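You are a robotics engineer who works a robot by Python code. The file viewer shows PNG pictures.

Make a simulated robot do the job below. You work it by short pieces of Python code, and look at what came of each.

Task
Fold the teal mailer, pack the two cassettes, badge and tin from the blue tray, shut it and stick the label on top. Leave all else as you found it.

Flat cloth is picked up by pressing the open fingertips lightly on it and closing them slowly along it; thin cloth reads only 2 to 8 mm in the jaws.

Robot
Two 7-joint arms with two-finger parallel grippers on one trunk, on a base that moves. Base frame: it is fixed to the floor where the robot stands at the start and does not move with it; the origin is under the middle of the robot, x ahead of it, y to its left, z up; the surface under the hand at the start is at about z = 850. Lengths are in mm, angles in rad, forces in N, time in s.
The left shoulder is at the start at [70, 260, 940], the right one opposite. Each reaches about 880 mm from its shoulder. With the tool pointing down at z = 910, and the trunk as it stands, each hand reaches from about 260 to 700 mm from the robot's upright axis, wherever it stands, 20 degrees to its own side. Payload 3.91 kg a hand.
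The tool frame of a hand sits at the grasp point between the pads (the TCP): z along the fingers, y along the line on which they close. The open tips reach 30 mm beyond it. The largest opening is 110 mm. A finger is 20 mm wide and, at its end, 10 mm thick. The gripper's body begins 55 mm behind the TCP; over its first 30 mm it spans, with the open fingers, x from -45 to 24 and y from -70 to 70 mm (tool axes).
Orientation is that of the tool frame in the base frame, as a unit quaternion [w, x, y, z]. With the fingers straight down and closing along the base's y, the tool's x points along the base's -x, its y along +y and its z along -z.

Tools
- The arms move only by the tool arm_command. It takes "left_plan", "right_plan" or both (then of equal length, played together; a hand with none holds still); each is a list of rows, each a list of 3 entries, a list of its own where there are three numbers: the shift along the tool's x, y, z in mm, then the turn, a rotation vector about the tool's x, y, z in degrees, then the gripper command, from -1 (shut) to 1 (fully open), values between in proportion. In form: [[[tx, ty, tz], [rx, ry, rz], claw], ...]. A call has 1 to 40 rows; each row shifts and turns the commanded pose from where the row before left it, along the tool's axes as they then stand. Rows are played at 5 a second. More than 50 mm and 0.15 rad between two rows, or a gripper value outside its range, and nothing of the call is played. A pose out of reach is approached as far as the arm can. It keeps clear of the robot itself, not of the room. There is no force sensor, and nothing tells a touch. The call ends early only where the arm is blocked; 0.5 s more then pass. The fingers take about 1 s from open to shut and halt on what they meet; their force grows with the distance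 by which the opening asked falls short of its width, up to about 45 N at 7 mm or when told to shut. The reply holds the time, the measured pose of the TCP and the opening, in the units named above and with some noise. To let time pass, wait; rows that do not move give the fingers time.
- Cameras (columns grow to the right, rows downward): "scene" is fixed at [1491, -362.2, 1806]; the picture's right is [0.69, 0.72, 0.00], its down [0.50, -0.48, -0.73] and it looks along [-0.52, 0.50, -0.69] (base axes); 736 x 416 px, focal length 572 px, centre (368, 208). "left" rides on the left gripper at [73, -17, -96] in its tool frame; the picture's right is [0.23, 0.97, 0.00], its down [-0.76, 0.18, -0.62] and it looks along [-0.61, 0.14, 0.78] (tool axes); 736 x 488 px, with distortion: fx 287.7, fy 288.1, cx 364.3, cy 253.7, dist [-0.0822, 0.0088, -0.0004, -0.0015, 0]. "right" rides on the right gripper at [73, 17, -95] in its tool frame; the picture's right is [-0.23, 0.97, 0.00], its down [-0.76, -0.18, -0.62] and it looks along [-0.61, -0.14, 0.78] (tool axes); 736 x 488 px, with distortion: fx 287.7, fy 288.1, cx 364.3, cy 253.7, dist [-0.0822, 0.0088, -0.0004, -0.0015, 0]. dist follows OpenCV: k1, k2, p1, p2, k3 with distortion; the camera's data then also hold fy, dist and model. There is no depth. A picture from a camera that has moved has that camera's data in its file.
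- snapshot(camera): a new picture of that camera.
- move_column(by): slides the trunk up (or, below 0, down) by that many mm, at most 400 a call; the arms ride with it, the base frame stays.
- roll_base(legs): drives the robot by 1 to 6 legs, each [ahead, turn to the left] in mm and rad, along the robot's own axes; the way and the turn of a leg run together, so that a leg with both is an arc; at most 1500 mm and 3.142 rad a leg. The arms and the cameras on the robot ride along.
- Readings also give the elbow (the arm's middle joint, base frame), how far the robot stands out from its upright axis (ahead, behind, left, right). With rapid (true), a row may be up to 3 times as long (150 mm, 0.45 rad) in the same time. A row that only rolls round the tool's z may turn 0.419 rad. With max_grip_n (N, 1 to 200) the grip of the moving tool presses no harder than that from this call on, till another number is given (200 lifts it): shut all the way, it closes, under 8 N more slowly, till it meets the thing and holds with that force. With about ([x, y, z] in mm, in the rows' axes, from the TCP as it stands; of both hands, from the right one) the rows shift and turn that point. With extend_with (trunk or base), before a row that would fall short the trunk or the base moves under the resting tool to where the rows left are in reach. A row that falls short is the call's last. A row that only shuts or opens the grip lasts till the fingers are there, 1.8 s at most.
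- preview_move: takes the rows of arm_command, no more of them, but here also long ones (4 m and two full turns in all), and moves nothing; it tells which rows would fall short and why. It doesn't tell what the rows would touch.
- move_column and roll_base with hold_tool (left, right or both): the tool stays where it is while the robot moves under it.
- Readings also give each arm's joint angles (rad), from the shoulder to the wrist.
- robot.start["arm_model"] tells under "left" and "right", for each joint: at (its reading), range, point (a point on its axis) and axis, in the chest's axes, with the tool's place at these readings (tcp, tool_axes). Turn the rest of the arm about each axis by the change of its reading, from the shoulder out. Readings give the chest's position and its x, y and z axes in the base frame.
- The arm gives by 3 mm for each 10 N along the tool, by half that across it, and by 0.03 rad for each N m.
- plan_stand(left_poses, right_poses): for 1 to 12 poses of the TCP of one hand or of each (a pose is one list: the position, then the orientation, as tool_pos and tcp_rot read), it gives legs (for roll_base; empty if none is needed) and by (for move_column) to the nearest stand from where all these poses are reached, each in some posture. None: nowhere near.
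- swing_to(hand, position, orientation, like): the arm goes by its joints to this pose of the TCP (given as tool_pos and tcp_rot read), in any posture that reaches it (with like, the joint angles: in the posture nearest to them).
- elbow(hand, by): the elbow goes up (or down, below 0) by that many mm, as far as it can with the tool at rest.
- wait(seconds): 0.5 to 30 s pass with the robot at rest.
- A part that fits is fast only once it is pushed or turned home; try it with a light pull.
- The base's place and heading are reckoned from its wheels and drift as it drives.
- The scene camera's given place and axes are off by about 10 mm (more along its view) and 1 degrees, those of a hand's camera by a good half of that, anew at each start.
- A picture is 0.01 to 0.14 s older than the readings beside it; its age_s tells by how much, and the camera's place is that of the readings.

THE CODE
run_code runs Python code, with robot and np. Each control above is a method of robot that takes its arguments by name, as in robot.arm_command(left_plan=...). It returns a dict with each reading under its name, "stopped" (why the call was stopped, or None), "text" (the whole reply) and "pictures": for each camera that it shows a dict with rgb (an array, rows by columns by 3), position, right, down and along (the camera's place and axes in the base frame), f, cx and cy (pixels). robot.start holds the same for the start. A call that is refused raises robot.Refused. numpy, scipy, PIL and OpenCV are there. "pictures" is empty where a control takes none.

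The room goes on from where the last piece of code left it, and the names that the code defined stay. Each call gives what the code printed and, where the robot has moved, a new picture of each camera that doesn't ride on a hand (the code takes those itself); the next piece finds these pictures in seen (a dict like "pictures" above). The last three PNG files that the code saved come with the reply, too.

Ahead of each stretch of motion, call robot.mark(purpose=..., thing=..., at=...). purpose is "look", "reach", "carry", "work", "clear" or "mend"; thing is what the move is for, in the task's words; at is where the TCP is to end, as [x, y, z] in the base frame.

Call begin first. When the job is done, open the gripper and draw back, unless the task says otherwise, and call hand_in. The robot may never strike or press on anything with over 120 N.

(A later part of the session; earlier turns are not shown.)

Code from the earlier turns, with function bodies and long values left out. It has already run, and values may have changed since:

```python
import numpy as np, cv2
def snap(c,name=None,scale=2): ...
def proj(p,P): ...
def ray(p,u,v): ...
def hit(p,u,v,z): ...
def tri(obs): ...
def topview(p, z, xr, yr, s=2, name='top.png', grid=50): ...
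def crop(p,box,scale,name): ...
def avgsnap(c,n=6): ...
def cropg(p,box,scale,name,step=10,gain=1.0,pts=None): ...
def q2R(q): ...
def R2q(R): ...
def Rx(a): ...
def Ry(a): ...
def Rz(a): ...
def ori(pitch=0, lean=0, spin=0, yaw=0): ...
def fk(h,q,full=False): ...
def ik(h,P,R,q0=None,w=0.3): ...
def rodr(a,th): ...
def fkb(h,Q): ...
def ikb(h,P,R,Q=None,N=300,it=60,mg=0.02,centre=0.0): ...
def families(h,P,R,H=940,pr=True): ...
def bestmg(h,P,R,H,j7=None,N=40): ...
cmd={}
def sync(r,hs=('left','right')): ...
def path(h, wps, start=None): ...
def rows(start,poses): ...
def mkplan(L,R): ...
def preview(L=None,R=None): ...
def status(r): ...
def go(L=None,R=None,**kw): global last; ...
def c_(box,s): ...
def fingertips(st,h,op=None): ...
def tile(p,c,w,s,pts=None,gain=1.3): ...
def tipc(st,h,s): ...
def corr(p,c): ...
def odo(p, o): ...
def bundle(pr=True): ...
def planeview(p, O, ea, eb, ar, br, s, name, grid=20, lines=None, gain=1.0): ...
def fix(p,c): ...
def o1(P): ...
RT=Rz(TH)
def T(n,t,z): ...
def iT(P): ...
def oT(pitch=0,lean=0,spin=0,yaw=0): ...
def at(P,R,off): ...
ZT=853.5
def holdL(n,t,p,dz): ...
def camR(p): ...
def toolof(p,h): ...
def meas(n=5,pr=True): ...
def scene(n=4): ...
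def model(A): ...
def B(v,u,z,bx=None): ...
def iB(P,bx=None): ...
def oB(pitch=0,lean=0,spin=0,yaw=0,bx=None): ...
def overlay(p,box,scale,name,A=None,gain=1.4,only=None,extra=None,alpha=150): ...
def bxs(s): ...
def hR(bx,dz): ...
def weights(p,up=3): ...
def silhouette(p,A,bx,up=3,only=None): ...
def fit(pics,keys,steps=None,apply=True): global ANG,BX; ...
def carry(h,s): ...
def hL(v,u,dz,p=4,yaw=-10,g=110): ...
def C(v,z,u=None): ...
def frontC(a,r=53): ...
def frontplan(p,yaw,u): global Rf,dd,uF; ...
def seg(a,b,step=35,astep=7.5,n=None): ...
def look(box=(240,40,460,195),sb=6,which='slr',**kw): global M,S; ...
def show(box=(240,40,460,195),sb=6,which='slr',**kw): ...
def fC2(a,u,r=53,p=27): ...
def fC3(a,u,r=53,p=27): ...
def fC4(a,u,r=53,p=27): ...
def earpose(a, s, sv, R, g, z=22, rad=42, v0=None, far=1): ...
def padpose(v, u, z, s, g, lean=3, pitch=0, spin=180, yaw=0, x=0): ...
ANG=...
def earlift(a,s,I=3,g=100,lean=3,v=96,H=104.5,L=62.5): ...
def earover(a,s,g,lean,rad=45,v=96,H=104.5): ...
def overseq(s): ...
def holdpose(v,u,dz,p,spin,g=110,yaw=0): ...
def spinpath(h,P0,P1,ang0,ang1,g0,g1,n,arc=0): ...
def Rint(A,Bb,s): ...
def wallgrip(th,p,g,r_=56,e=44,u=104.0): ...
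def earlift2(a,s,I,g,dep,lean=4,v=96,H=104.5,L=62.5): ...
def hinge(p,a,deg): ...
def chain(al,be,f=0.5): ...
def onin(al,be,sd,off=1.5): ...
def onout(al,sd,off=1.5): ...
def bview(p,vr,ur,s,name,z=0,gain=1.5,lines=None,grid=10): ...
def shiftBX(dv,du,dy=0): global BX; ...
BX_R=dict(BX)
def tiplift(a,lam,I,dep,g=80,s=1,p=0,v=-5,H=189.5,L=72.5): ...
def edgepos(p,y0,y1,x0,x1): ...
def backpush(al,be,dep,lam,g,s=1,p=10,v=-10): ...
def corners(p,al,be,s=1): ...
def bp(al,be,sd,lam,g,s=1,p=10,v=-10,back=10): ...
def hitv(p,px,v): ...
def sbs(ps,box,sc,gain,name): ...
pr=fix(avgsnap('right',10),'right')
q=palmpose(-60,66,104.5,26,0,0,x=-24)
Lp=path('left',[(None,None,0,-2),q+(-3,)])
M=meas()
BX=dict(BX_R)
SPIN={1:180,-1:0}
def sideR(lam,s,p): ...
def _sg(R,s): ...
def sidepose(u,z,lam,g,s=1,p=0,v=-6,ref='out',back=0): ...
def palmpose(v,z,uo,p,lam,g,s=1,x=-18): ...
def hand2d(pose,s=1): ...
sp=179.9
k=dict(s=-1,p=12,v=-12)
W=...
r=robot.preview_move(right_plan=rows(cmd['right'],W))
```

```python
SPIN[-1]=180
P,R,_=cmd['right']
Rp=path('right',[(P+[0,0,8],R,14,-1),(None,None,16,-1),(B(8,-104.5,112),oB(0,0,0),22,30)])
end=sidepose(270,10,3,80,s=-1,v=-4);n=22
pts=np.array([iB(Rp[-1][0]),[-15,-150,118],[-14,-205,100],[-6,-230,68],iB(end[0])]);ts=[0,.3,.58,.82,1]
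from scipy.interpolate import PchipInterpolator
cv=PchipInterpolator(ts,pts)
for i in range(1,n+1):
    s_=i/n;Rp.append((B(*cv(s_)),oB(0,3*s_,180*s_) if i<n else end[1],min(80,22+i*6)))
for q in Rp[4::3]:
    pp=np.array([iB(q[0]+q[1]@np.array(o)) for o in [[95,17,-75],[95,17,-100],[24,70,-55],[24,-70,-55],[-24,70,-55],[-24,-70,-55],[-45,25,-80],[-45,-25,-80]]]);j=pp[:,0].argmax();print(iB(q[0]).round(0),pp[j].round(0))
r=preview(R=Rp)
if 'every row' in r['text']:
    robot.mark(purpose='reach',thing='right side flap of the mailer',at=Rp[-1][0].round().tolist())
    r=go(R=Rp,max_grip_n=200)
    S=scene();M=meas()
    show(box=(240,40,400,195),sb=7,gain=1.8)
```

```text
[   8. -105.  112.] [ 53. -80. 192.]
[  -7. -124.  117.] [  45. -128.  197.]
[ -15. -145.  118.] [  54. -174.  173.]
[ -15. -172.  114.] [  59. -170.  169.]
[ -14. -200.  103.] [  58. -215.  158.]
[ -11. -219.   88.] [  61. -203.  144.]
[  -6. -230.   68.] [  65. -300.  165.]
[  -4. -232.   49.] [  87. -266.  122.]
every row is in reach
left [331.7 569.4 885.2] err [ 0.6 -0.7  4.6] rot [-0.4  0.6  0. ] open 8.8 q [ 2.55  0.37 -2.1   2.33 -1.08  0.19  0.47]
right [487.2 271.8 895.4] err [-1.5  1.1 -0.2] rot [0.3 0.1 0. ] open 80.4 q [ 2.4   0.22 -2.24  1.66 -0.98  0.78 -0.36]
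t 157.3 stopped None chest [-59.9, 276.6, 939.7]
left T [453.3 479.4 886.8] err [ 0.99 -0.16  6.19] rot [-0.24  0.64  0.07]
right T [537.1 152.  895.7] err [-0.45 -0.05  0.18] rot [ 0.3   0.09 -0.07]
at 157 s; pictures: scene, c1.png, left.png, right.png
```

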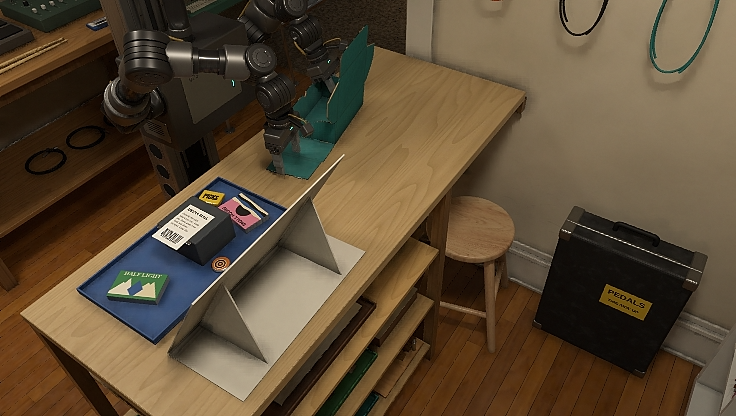

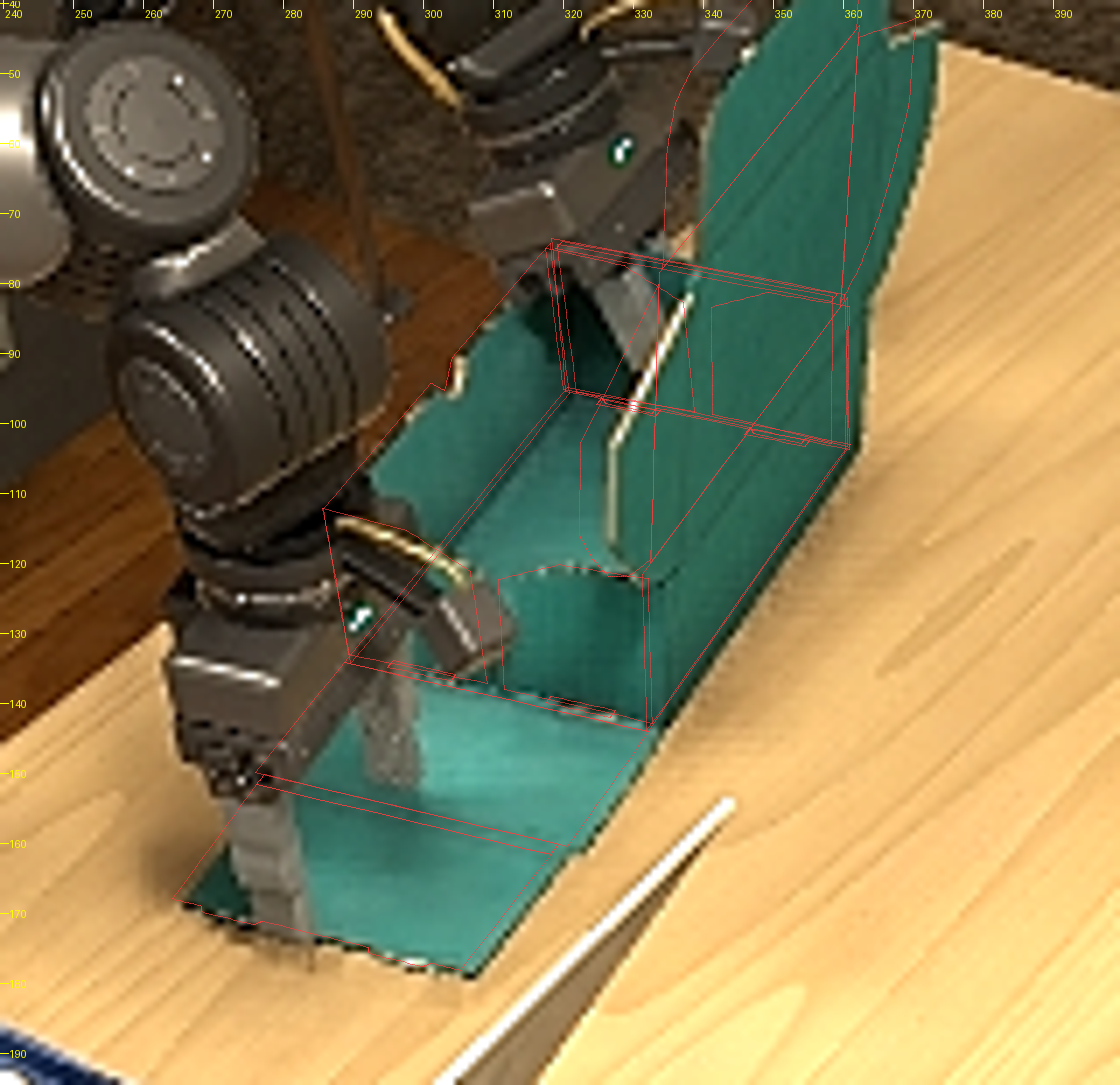

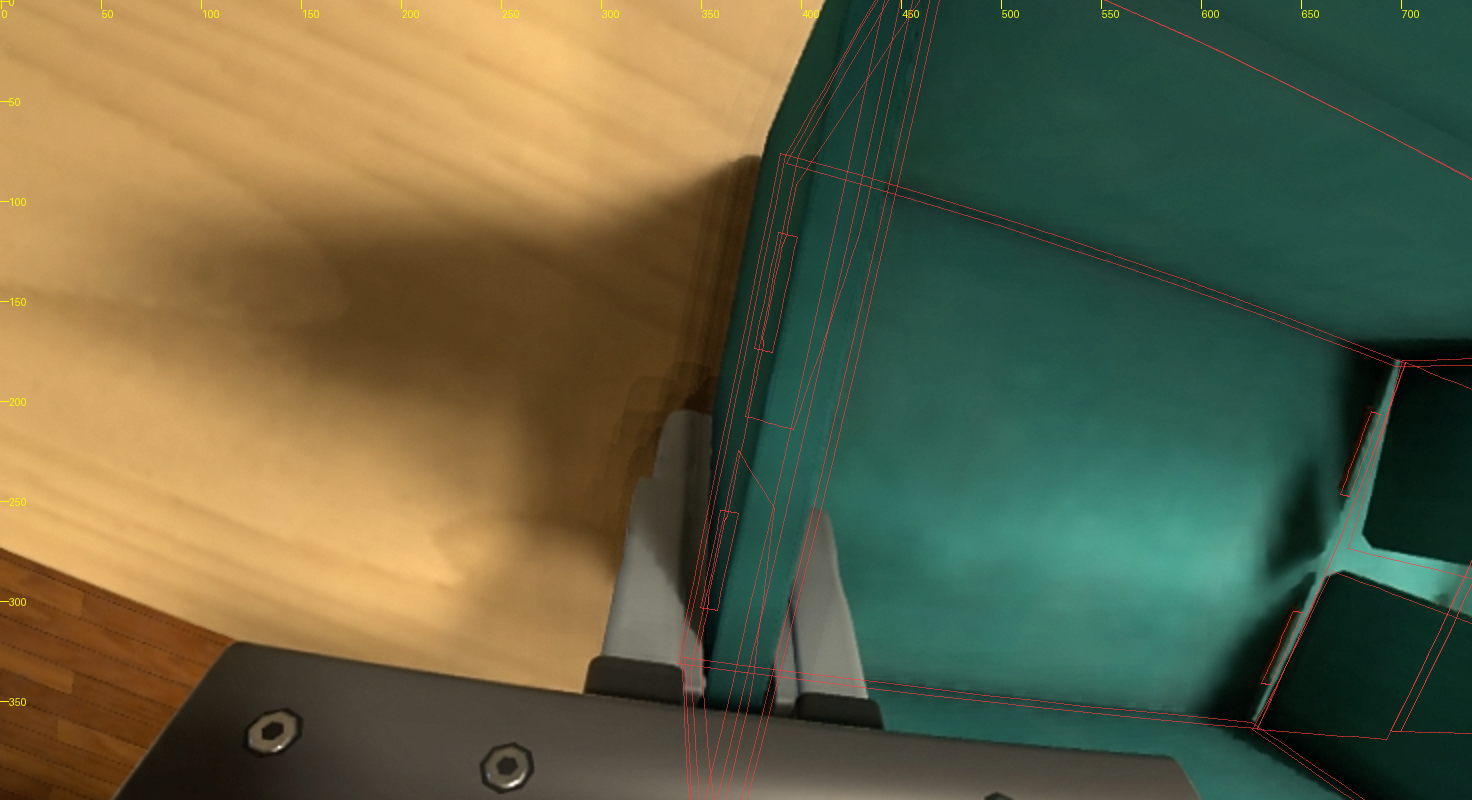

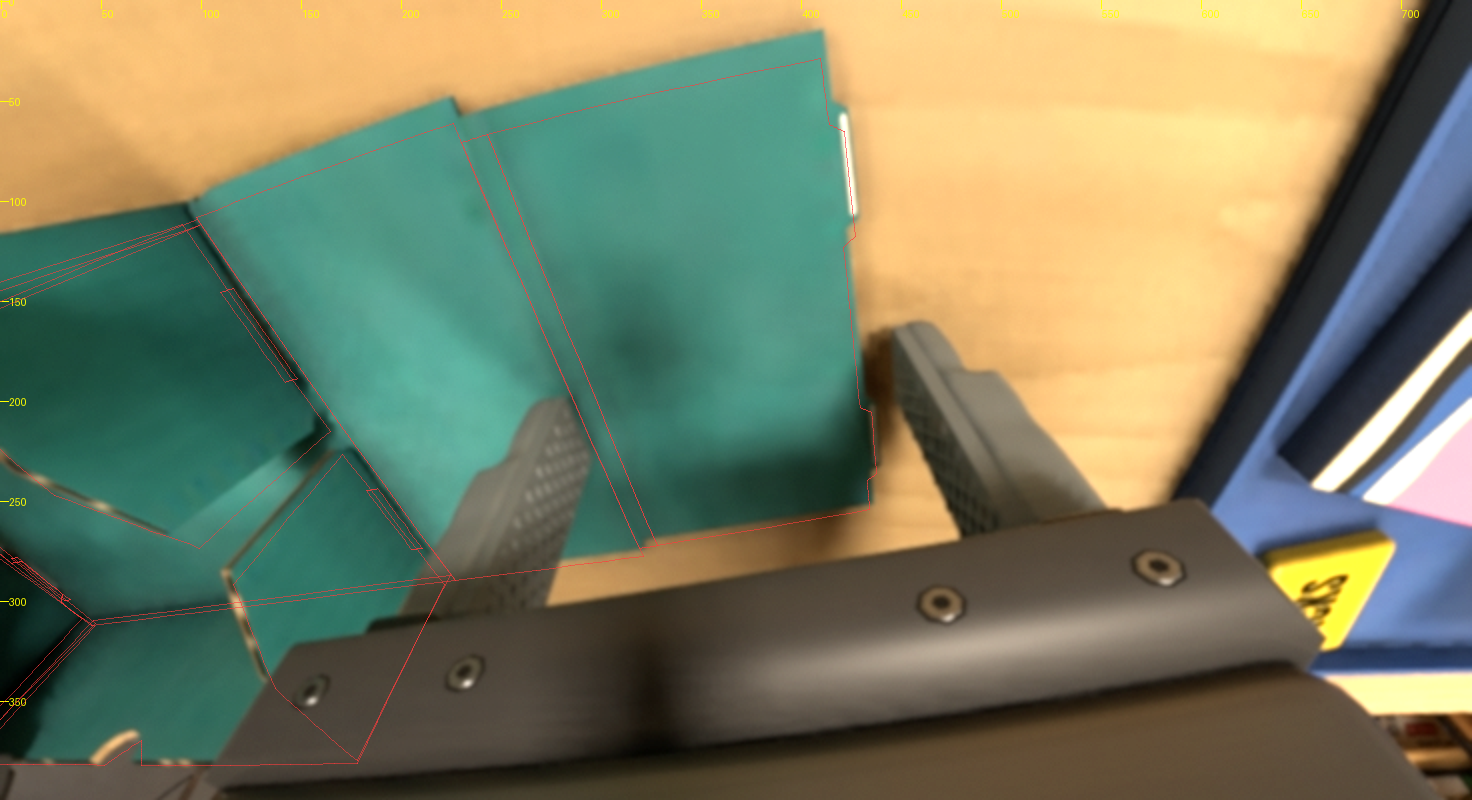

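```python
p=M['right'][2]
mm=model(ANG)
ln=[[(a,b) for a,b,c in np.vstack([mm[k],mm[k][:1]])] for k in ('inR','outR','slot1R','slot-1R')]
bview(p,(-80,85),(-285,-90),6,'c1.png',gain=1.3,lines=ln)
for nm,px in dict(tipfar=(411,15),tipnear=(436,252),outfar=(226,48.5),root=(100,100)).items(): print(nm,iB(hit(p,*px,ZT)).round(1))
P,R,_,_=M['right'];g=80.4
print(hand2d((P,R,g),-1))
pts=proj(p,np.array([P+R@np.array([x,y*(g/2+b),30]) for x in(10,-10) for y in(-1,1) for b in (0,10)]))
cropg(p,(240,140,520,280),5,'right.png',10,1.3,pts)
bx0=dict(BX);fit([S],['back','lid'])
```

```text
tipfar [  64.6 -263.1    0. ]
tipnear [ -58.1 -263.1    0. ]
outfar [  71.4 -185.3    0. ]
root [  70.  -111.3    0. ]
{'out': array([ -14.5, -270. ,   10. ]), 'inn': array([ -14.4, -189.7,   14.6]), 'cam': array([  90.6, -236. ,  117.1]), 'body': array([ -49.3, -164.8,  101.2])}
{'back': np.float64(79.4), 'lid': np.float64(4.3)}
at 157 s; pictures: c1.png, right.png
```

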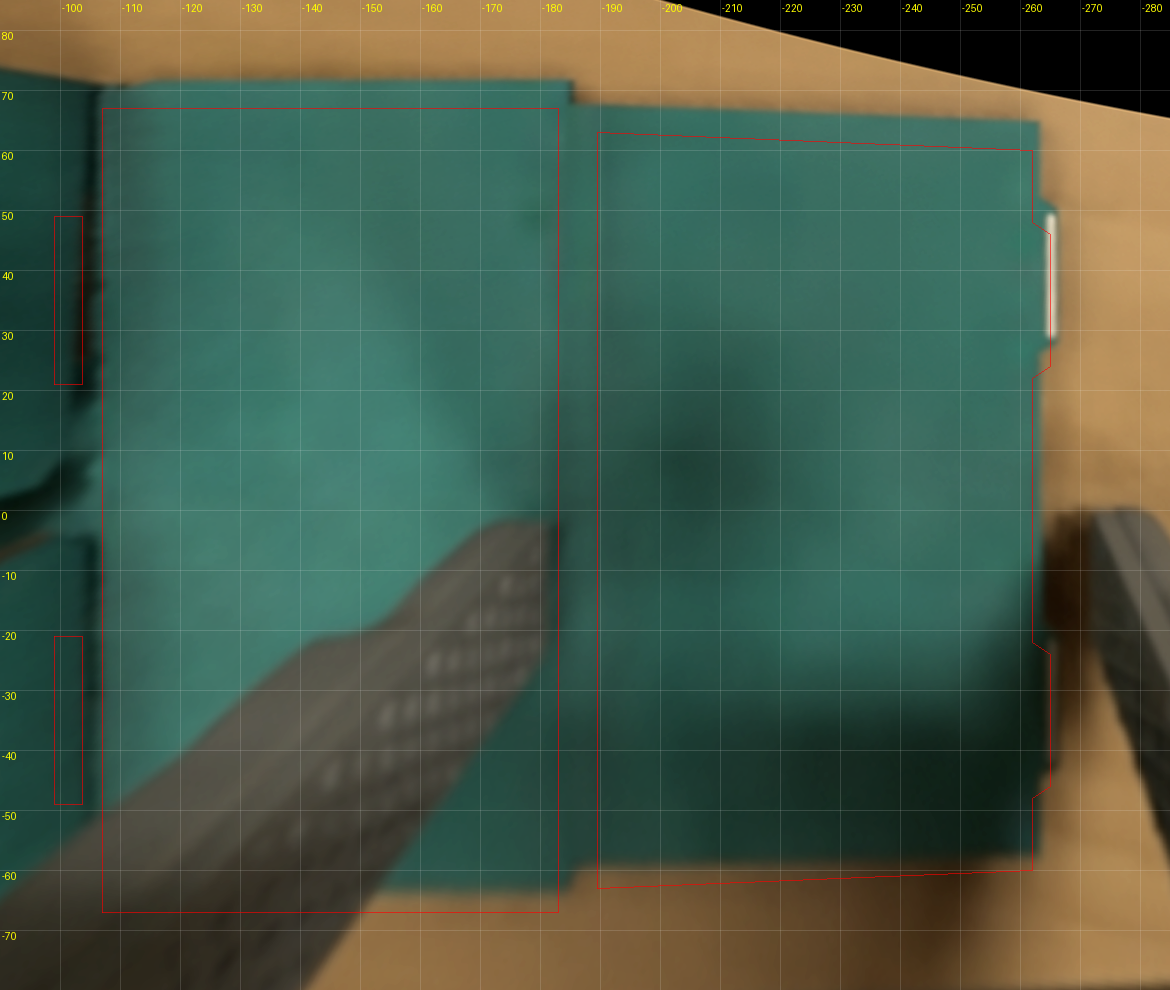

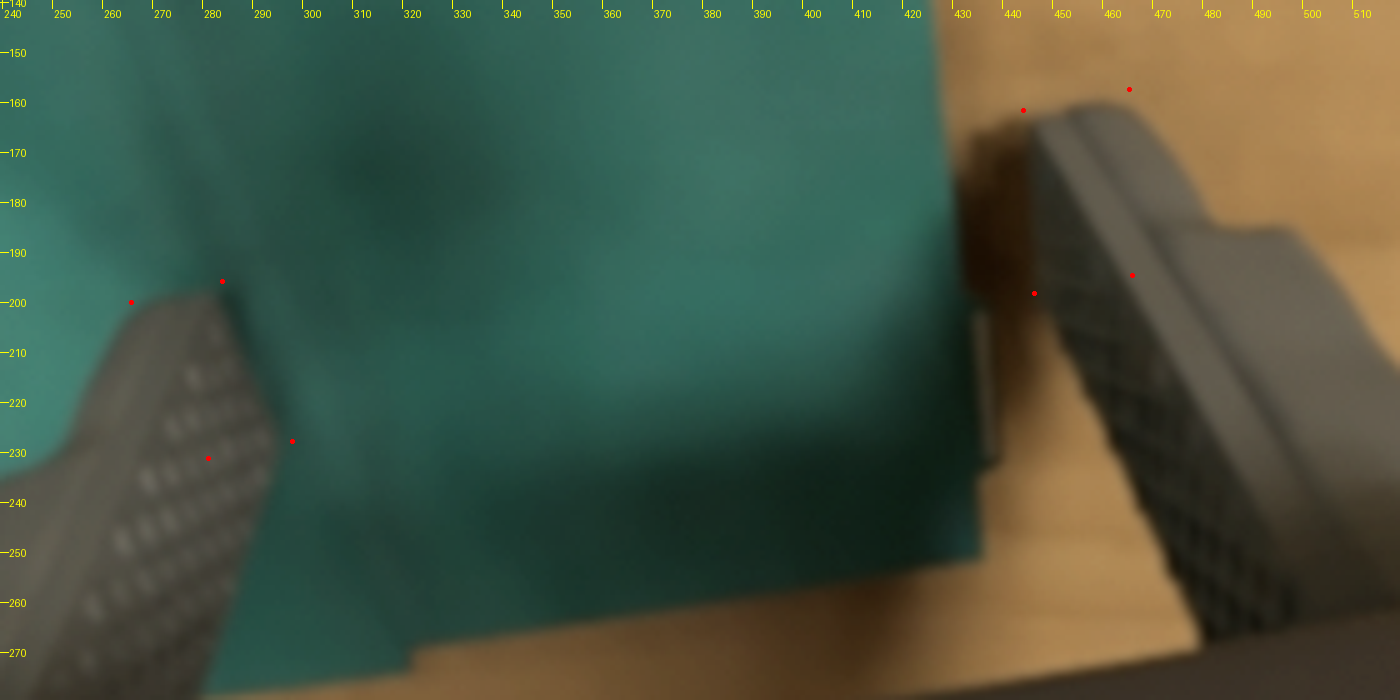

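```python
shiftBX(3.3,-1.0)
fit([S],['back','lid'])
sp_=lambda u,z:sidepose(u,z,3,80,s=-1,v=-4)
wp=[sp_(266,-1)+(-1,),sp_(264.5,-5)+(-1,),sp_(261.5,-5.3)+(-1,),sp_(258.0,-6)+(-2,),sp_(258.0,-6)+(-1,)]
wp+=[sp_(258.2-max(0,z+4.5)**2/145,z)+(-1,) for z in (-4.3,-2.8,-1.2,0.8,3.2,6,9.5)]
Rp=path('right',wp)
robot.mark(purpose='work',thing='right side flap: lift its end',at=Rp[-1][0].round().tolist())
r=go(R=Rp)
S=scene();M=meas();print(hand2d((M['right'][0],M['right'][1],80.4),-1))
ANG['inR']=11;ANG['outR']=0
overlay(M['right'][2],(50,0,550,330),3,'right.png');overlay(S,(250,100,350,195),10,'c1.png')
```

```text
{'n': 494.90496646164536, 't': 378.85865380238425, 'yaw': 12.459930922639522}
{'back': np.float64(82.2), 'lid': np.float64(1.3)}
left [331.7 569.8 885.2] err [ 0.6 -0.3  4.6] rot [-0.3  0.6  0.1] open 8.8 q [ 2.55  0.37 -2.1   2.33 -1.08  0.19  0.47]
right [486.5 279.4 896.1] err [ 0.1 -3.7  1. ] rot [-0.4 -0.2  0. ] open 81.2 q [ 2.39  0.2  -2.23  1.64 -1.    0.78 -0.35]
t 160.3 stopped None chest [-59.7, 276.2, 939.7]
left T [453.5 479.7 886.7] err [1.1  0.19 6.16] rot [-0.15  0.66  0.1 ]
right T [539.1 160.9 895.1] err [ 0.99 -3.77  0.03] rot [-0.26 -0.07 -0.03]
{'out': array([ -13.9, -261.1,    9.7]), 'inn': array([ -13.8, -180.8,   13.5]), 'cam': array([  91.1, -226. ,  116.5]), 'body': array([ -48.8, -155. ,   99.8])}
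at 160 s; pictures: scene, right.png, c1.png
```

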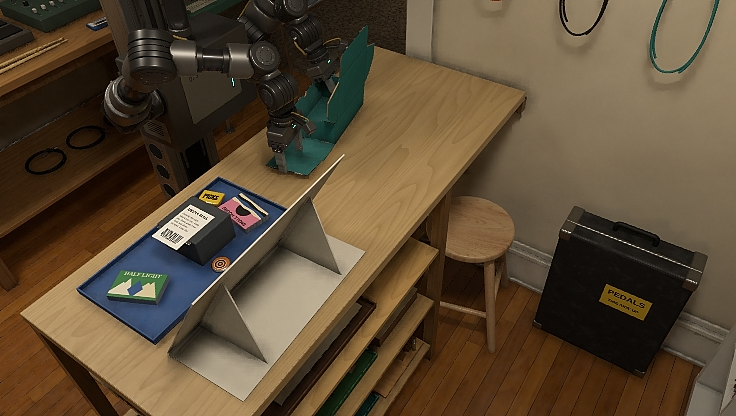

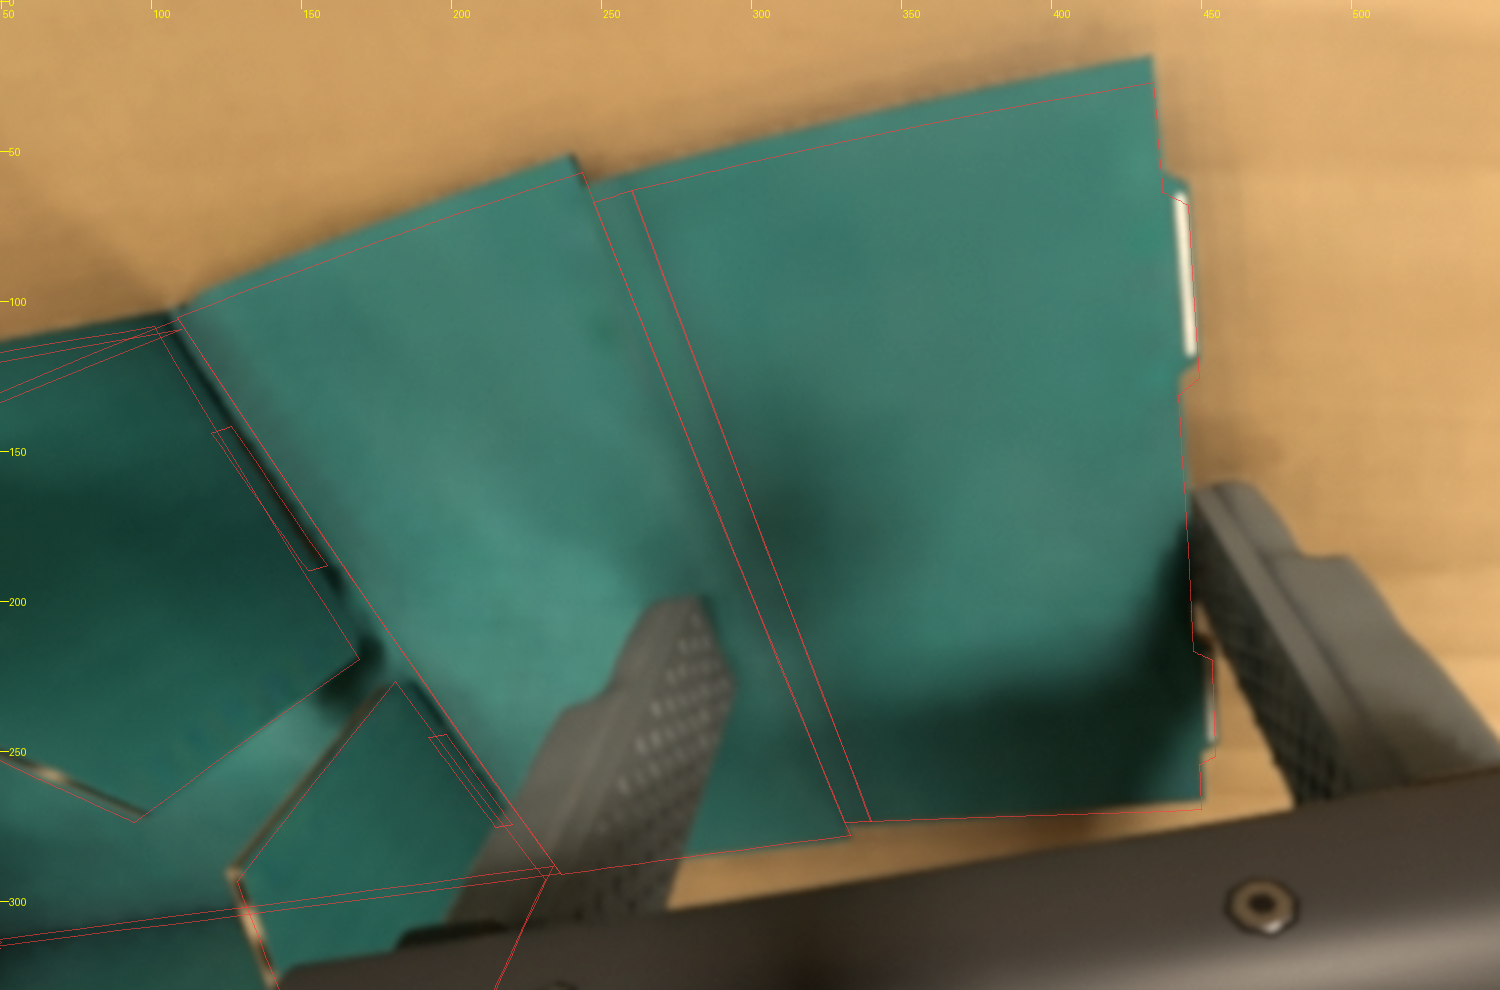

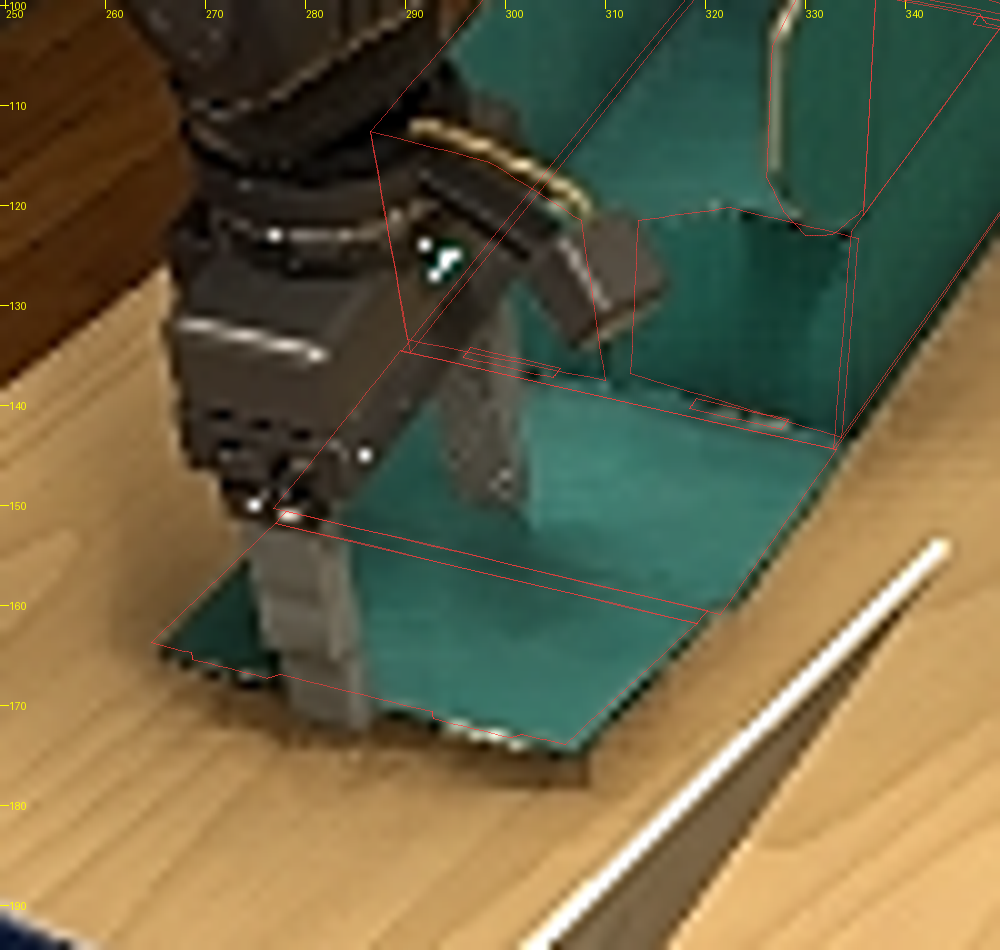

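```python
k=dict(s=-1,p=10,v=-10)
wp=[tiplift(a,3,np.interp(a,[11,30,62],[3.6,3.2,1.5]),np.interp(a,[11,30,62],[0.8,1.5,4.5]),s=-1,v=-4)+(-1,) for a in (15,20,26,32,38,44,50,56,62)]
R1=path('right',wp)
robot.mark(purpose='work',thing='right side flap: crease the inner wall',at=R1[-1][0].round().tolist())
r=go(R=R1)
M=meas();ANG['inR']=60
overlay(M['right'][2],(0,0,736,400),2,'right.png')
```

```text
left [331.9 571.1 886.1] err [0.8 1.  5.5] rot [-0.3  0.4  0. ] open 8.8 q [ 2.55  0.37 -2.1   2.33 -1.08  0.19  0.47]
right [471.8 311.5 942.1] err [-0.3 -1.2  0.6] rot [-0.3 -0.2  0.1] open 80.4 q [ 2.46  0.12 -2.2   1.55 -1.04  0.91 -0.36]
t 162.4 stopped None chest [-59.9, 276.6, 939.7]
left T [453.5 479.9 886.8] err [1.11 0.35 6.18] rot [-0.22  0.65  0.15]
right T [530.3 195.3 942.6] err [-0.76 -1.55  1.09] rot [-0.15 -0.11  0.02]
at 162 s; pictures: scene, right.png
```

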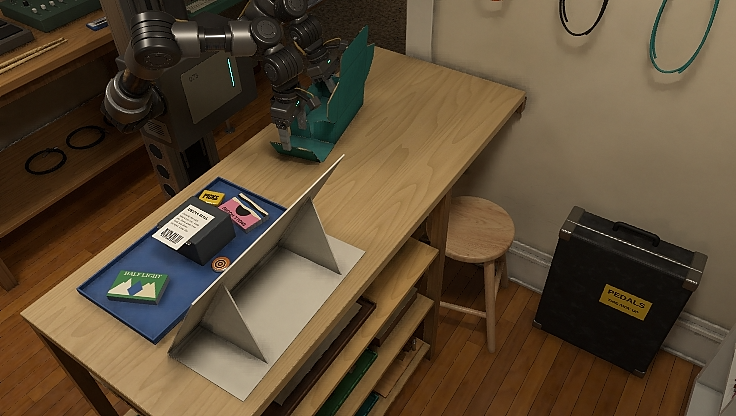

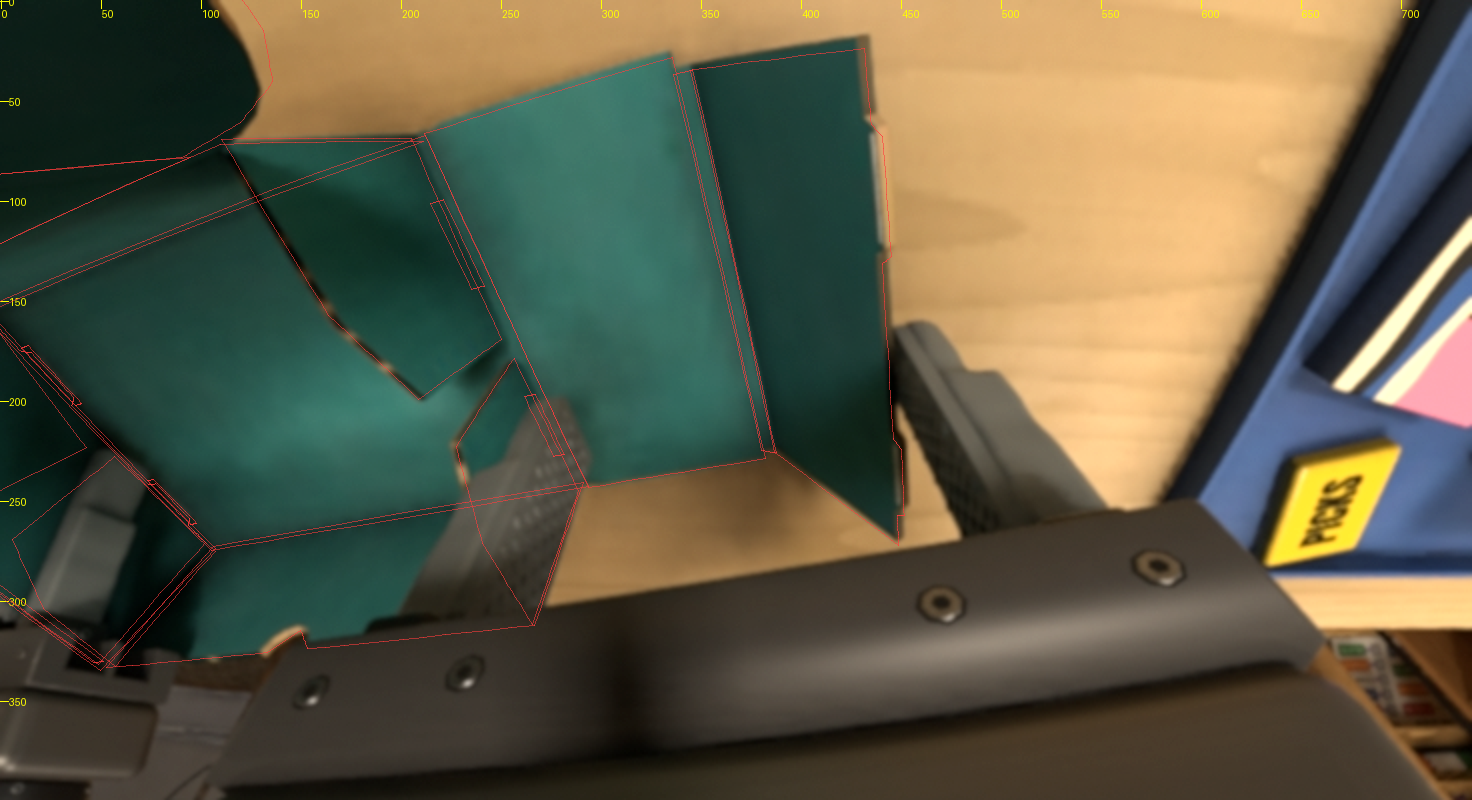

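```python
TR=[M['right'][2]]
wp=[sidepose(240,63,4,76,s=-1,p=1,v=-4)+(-1,),
    sidepose(260,60,17,34,s=-1,p=5,v=-7,ref='mid')+(30,),
    sidepose(274,40,27,6,s=-1,p=9,v=-9,ref='in',back=10)+(22,),
    sidepose(268,16,30,0,ref='in',back=10,**k)+(15,)]
Rp=path('right',wp)
r=preview(R=Rp)
if 'every row' in r['text']:
    robot.mark(purpose='reach',thing='right side flap: behind its end',at=Rp[-1][0].round().tolist())
    r=go(R=Rp)
    S=scene();M=meas();print(hand2d((M['right'][0],M['right'][1],0),-1))
    ANG['inR']=18;TR.append(M['right'][2])
    overlay(M['right'][2],(0,0,736,400),2,'right.png');overlay(S,(230,100,350,195),9,'c1.png')
```

```text
every row is in reach
left [332.  571.1 886.1] err [0.9 1.  5.5] rot [-0.3  0.4  0. ] open 8.8 q [ 2.55  0.37 -2.11  2.33 -1.08  0.18  0.47]
right [508.3 211.6 891.2] err [ 0.2  0.  -0.4] rot [-0.   0.1  0.1] open 0.0 q [ 2.3   0.72 -2.14  1.82 -0.76  0.64 -0.38]
t 164.5 stopped None chest [-59.5, 276.9, 941.5]
left T [453.5 479.9 886.6] err [1.18 0.35 6.  ] rot [-0.26  0.67  0.14]
right T [542.4  89.6 891.2] err [-0.54 -0.57 -0.36] rot [-0.   -0.03  0.01]
{'out': array([ -20.6, -277.1,   10.6]), 'inn': array([ -20.6, -277.1,   10.6]), 'cam': array([  64.5, -337.9,  116. ]), 'body': array([ -69.9, -255.3,  112.8])}
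at 165 s; pictures: scene, right.png, c1.png
```

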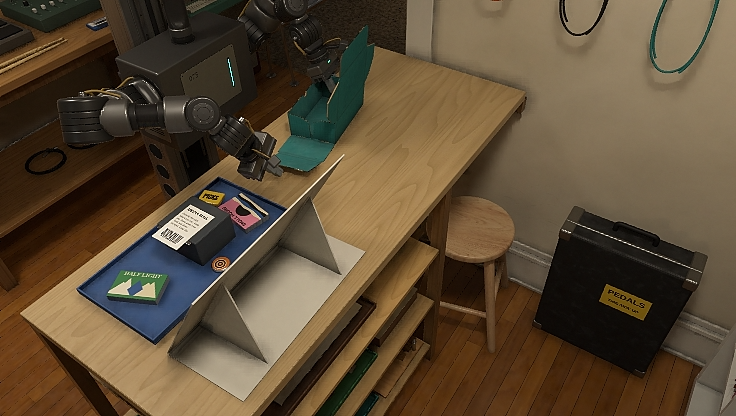

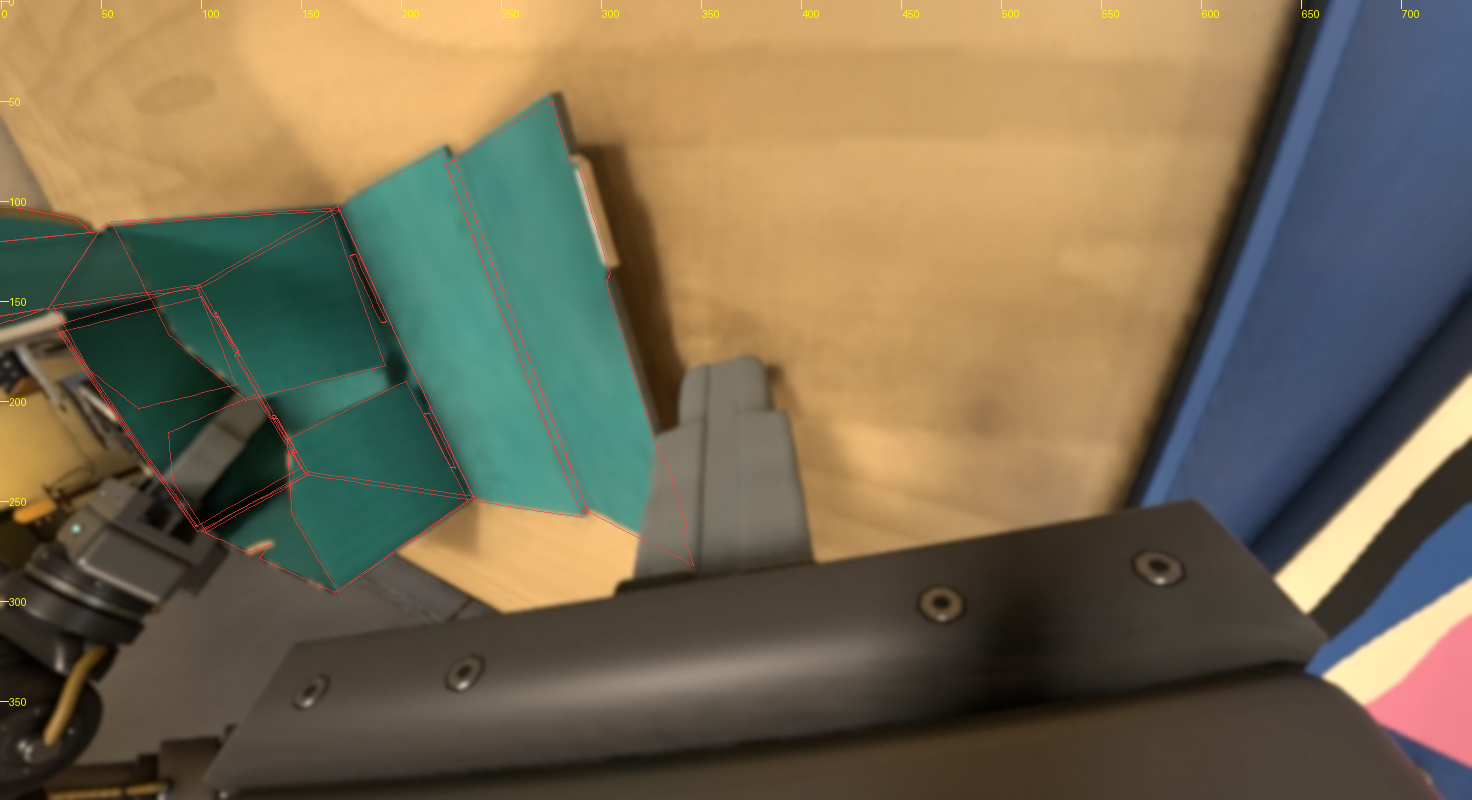

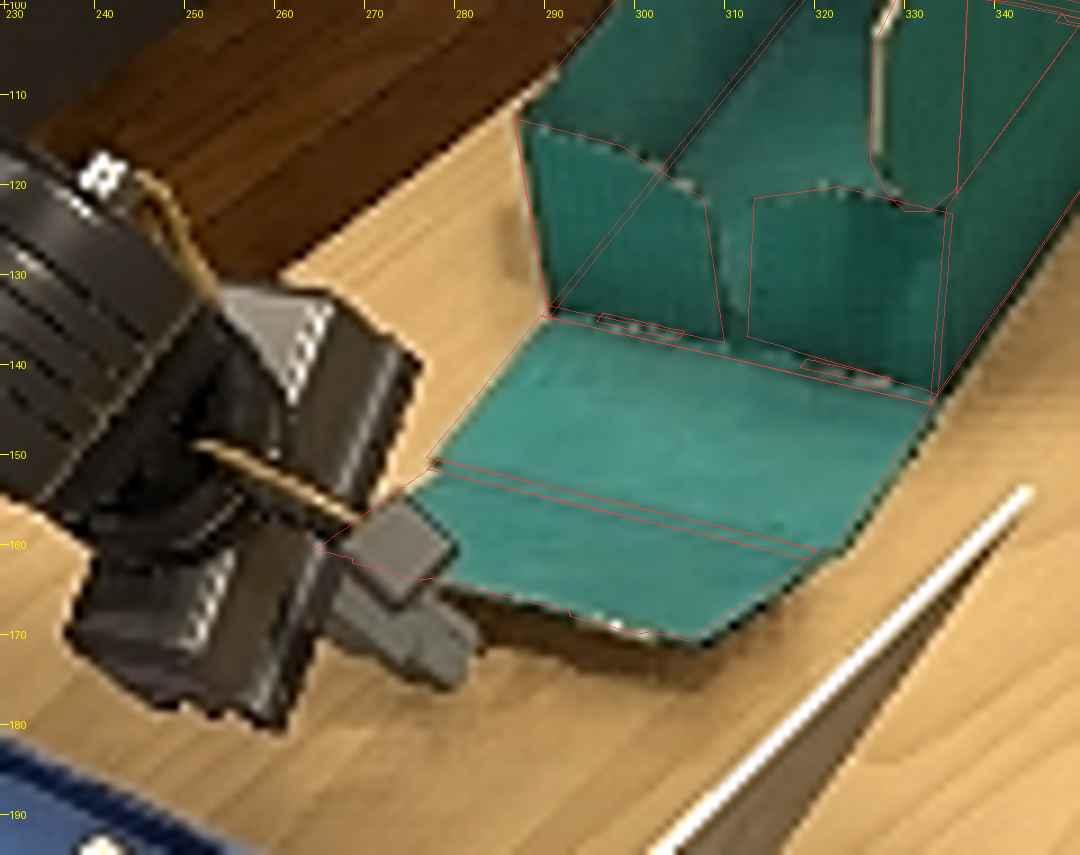

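```python
wp=[sidepose(258,11.8,29,0,ref='in',back=10,**k)+(-1,)]
wp+=[backpush(*a,0,**k)+(-1,) for a in [(0,19,11,29),(0,27,15,31),(0,37,18,34),(0,48,19,38),(0,58,20,42)]]
wp+=[bp(0,63,39,45,0,**k)+(-1,),bp(1,61,27,45,0,**k)+(-1,)]
wp+=[bp(a,b,26,45,0,**k)+(-1,) for a,b in [(8,58),(16,55),(25,52),(35,49),(45,47),(54,46)]]
Rp=path('right',wp)
print([hand2d(q,-1)['out'][1:].tolist() for q in Rp])
r=preview(R=Rp)
if 'every row' in r['text']:
    robot.mark(purpose='work',thing='right side flap: fold it up',at=Rp[-1][0].round().tolist())
    r=go(R=Rp)
    S=scene();M=meas();print(hand2d((M['right'][0],M['right'][1],0),-1))
    ANG['inR']=46;ANG['outR']=54
    overlay(M['right'][2],(0,0,736,400),2,'right.png');overlay(S,(250,80,370,175),9,'c1.png')
```

```text
[[-266.7, 7.0], [-261.9, 7.3], [-255.4, 13.6], [-246.2, 22.5], [-234.7, 32.9], [-225.2, 38.7], [-214.7, 28.9], [-209.6, 19.3], [-206.5, 29.1], [-201.7, 40.9], [-194.4, 53.6], [-183.8, 66.3], [-170.8, 77.3], [-157.2, 85.1]]
every row is in reach
left [332.1 570.9 886.1] err [1.  0.8 5.5] rot [-0.3  0.5 -0.2] open 8.8 q [ 2.55  0.37 -2.11  2.33 -1.08  0.18  0.46]
right [457.5 313.5 963. ] err [-1.7  0.   2.3] rot [ 0.1 -0.1 -0.4] open 0.0 q [ 2.22  0.66 -1.89  1.86 -0.58  0.62 -0.03]
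t 167.8 stopped None chest [-59.3, 276.6, 941.0]
left T [453.7 479.7 886.6] err [1.3  0.16 5.99] rot [-0.21  0.69 -0.07]
right T [517.2 199.8 962. ] err [-1.36 -0.67  1.26] rot [ 0.05 -0.06 -0.27]
{'out': array([ -21.3, -157.5,   86.4]), 'inn': array([ -21.3, -157.5,   86.4]), 'cam': array([  63.3, -244. ,  172.4]), 'body': array([ -70.7, -162.7,  190.7])}
at 168 s; pictures: scene, right.png, c1.png
```

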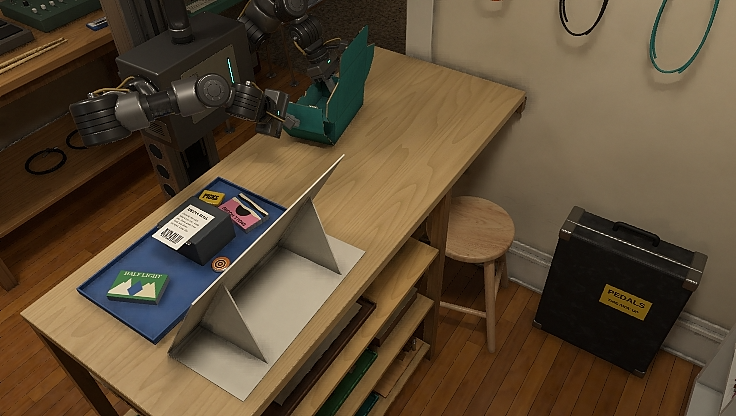

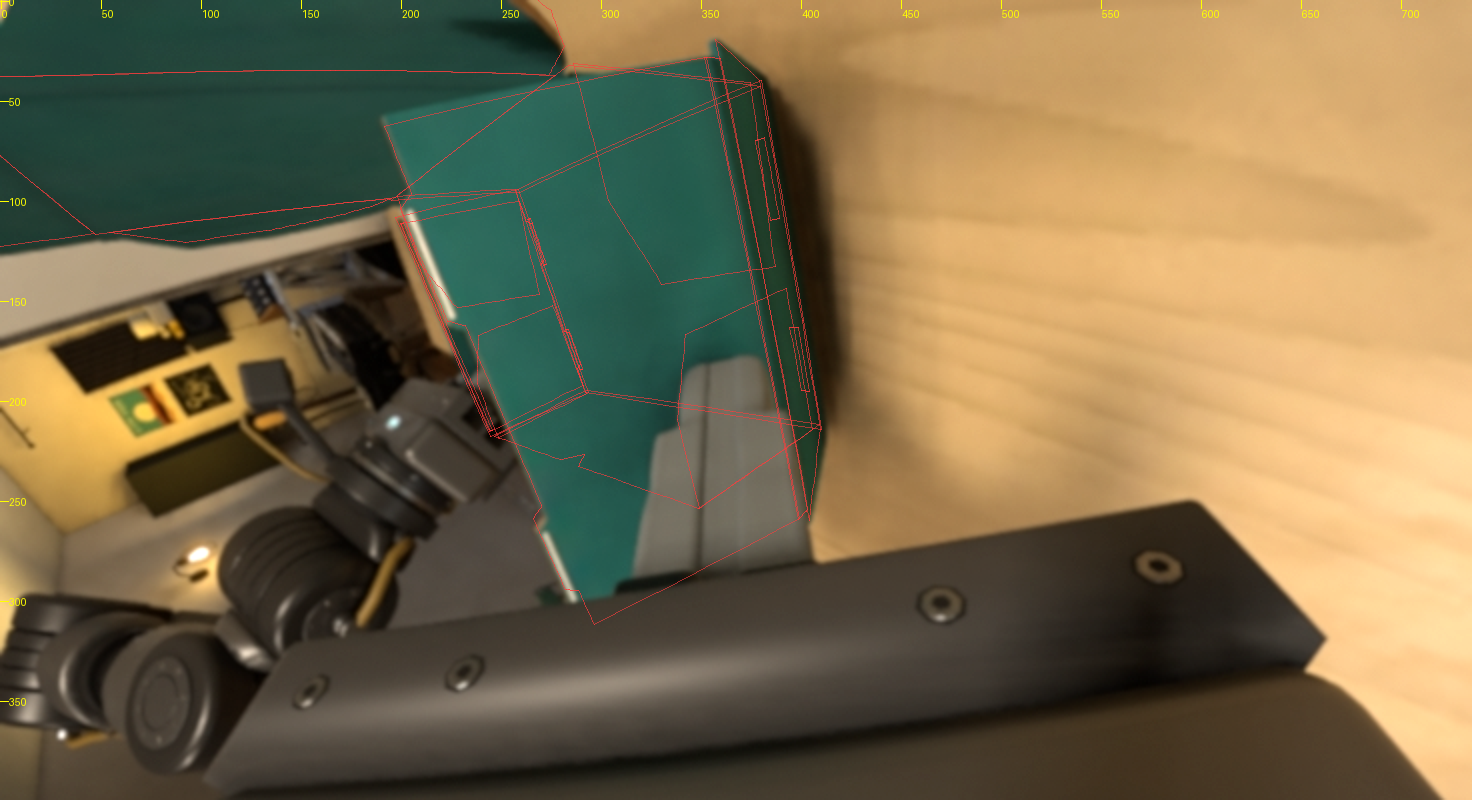

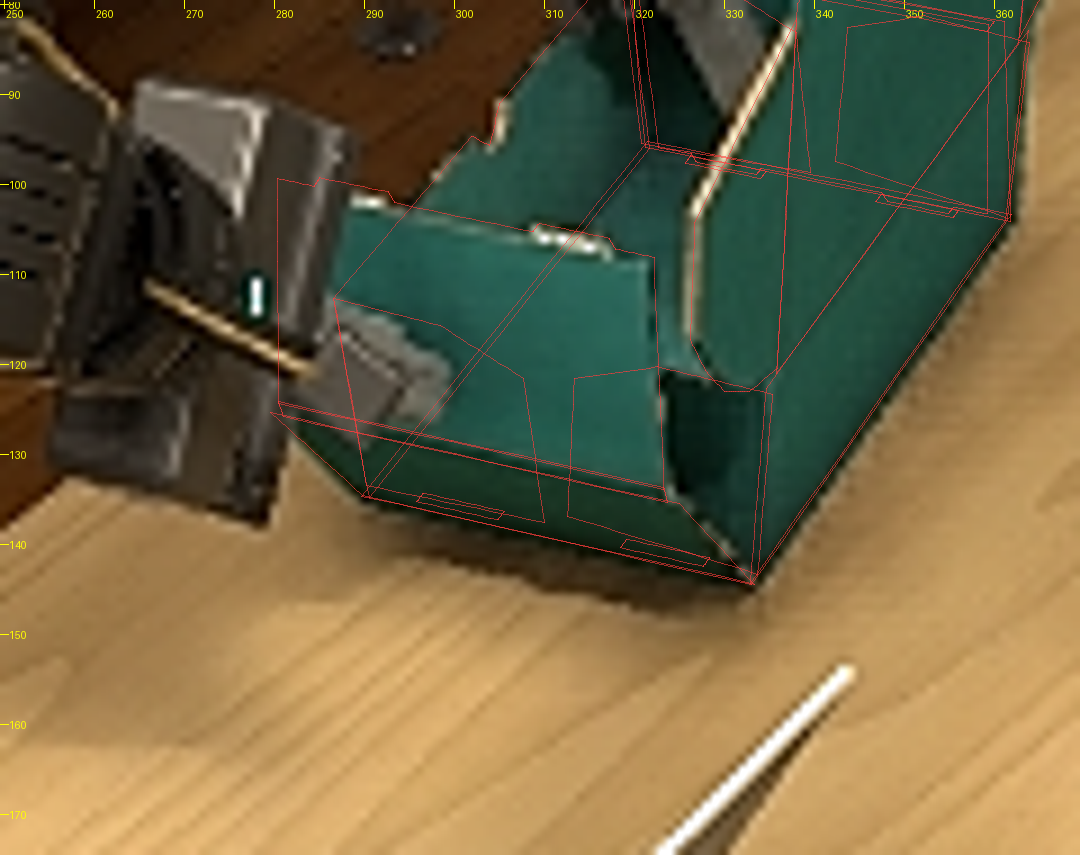

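```python
k2=dict(s=-1,p=12,v=-12)
spec=[(62,47,26,45,8,10),(68,50,26,45,20,10),(73,53,26,45,33,10),(78,57,17,45,45,0),(82,63,20,44,45,0),(85,71,25,41,45,0),(86.5,79,30,37,45,0)]
wp=[bp(a,b,sd,l,g,back=bk,**k2)+(-1,) for a,b,sd,l,g,bk in spec]
spec=[(113.5,56,33,45,12,-12),(112.5,50,28,45,13,-11),(112,43,23,45,15,-9),(111.5,36,18,45,17,-7),(111,29,13,45,19,-5),(111,23,9,45,21,-3),(111,17.5,6,45,23.5,-2),(111,14,4,41,26,-1)]
wp+=[sidepose(u,z,l,g,s=-1,p=p_,v=v)+(-1,) for u,z,l,g,p_,v in spec]
Rp=path('right',wp)
print(len(Rp),[hand2d(q,-1)['inn'][1:].tolist() for q in Rp[6:]])
r=preview(R=Rp)
if 'every row' in r['text']:
    robot.mark(purpose='work',thing='right side flap: outer wall up, inner wall down over the ears',at=Rp[-1][0].round().tolist())
    r=go(R=Rp[:7]);ok=abs(np.array(r['right_tool_pos'])-cmd['right'][0]).max()<4.5
    M=meas();ANG['inR']=72;ANG['outR']=89
    overlay(M['right'][2],(0,0,736,400),2,'right.png');Rrest=Rp[7:]
```

```text
15 [[-79.2, 88.6], [-75.8, 80.5], [-72.8, 71.1], [-70.6, 60.6], [-68.7, 49.9], [-67.2, 39.1], [-66.6, 30.0], [-66.2, 22.2], [-70.1, 16.9]]
every row is in reach
left [332.1 571.  886.1] err [1.  0.9 5.5] rot [-0.3  0.6  0.1] open 8.8 q [ 2.55  0.37 -2.11  2.33 -1.08  0.18  0.47]
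right [429.6 367.6 954.1] err [ 0.6 -1.6  0.5] rot [ 0.3 -0.1 -0.1] open 44.3 q [ 2.27  0.48 -1.88  1.88 -0.63  0.5   0.08]
t 169.7 stopped None chest [-59.5, 276.1, 941.2]
left T [453.6 479.8 886.6] err [1.28 0.21 6.  ] rot [-0.22  0.68  0.06]
right T [502.2 259.9 953.8] err [ 0.33 -1.72  0.21] rot [ 0.19 -0.12 -0.22]
at 170 s; pictures: scene, right.png
```

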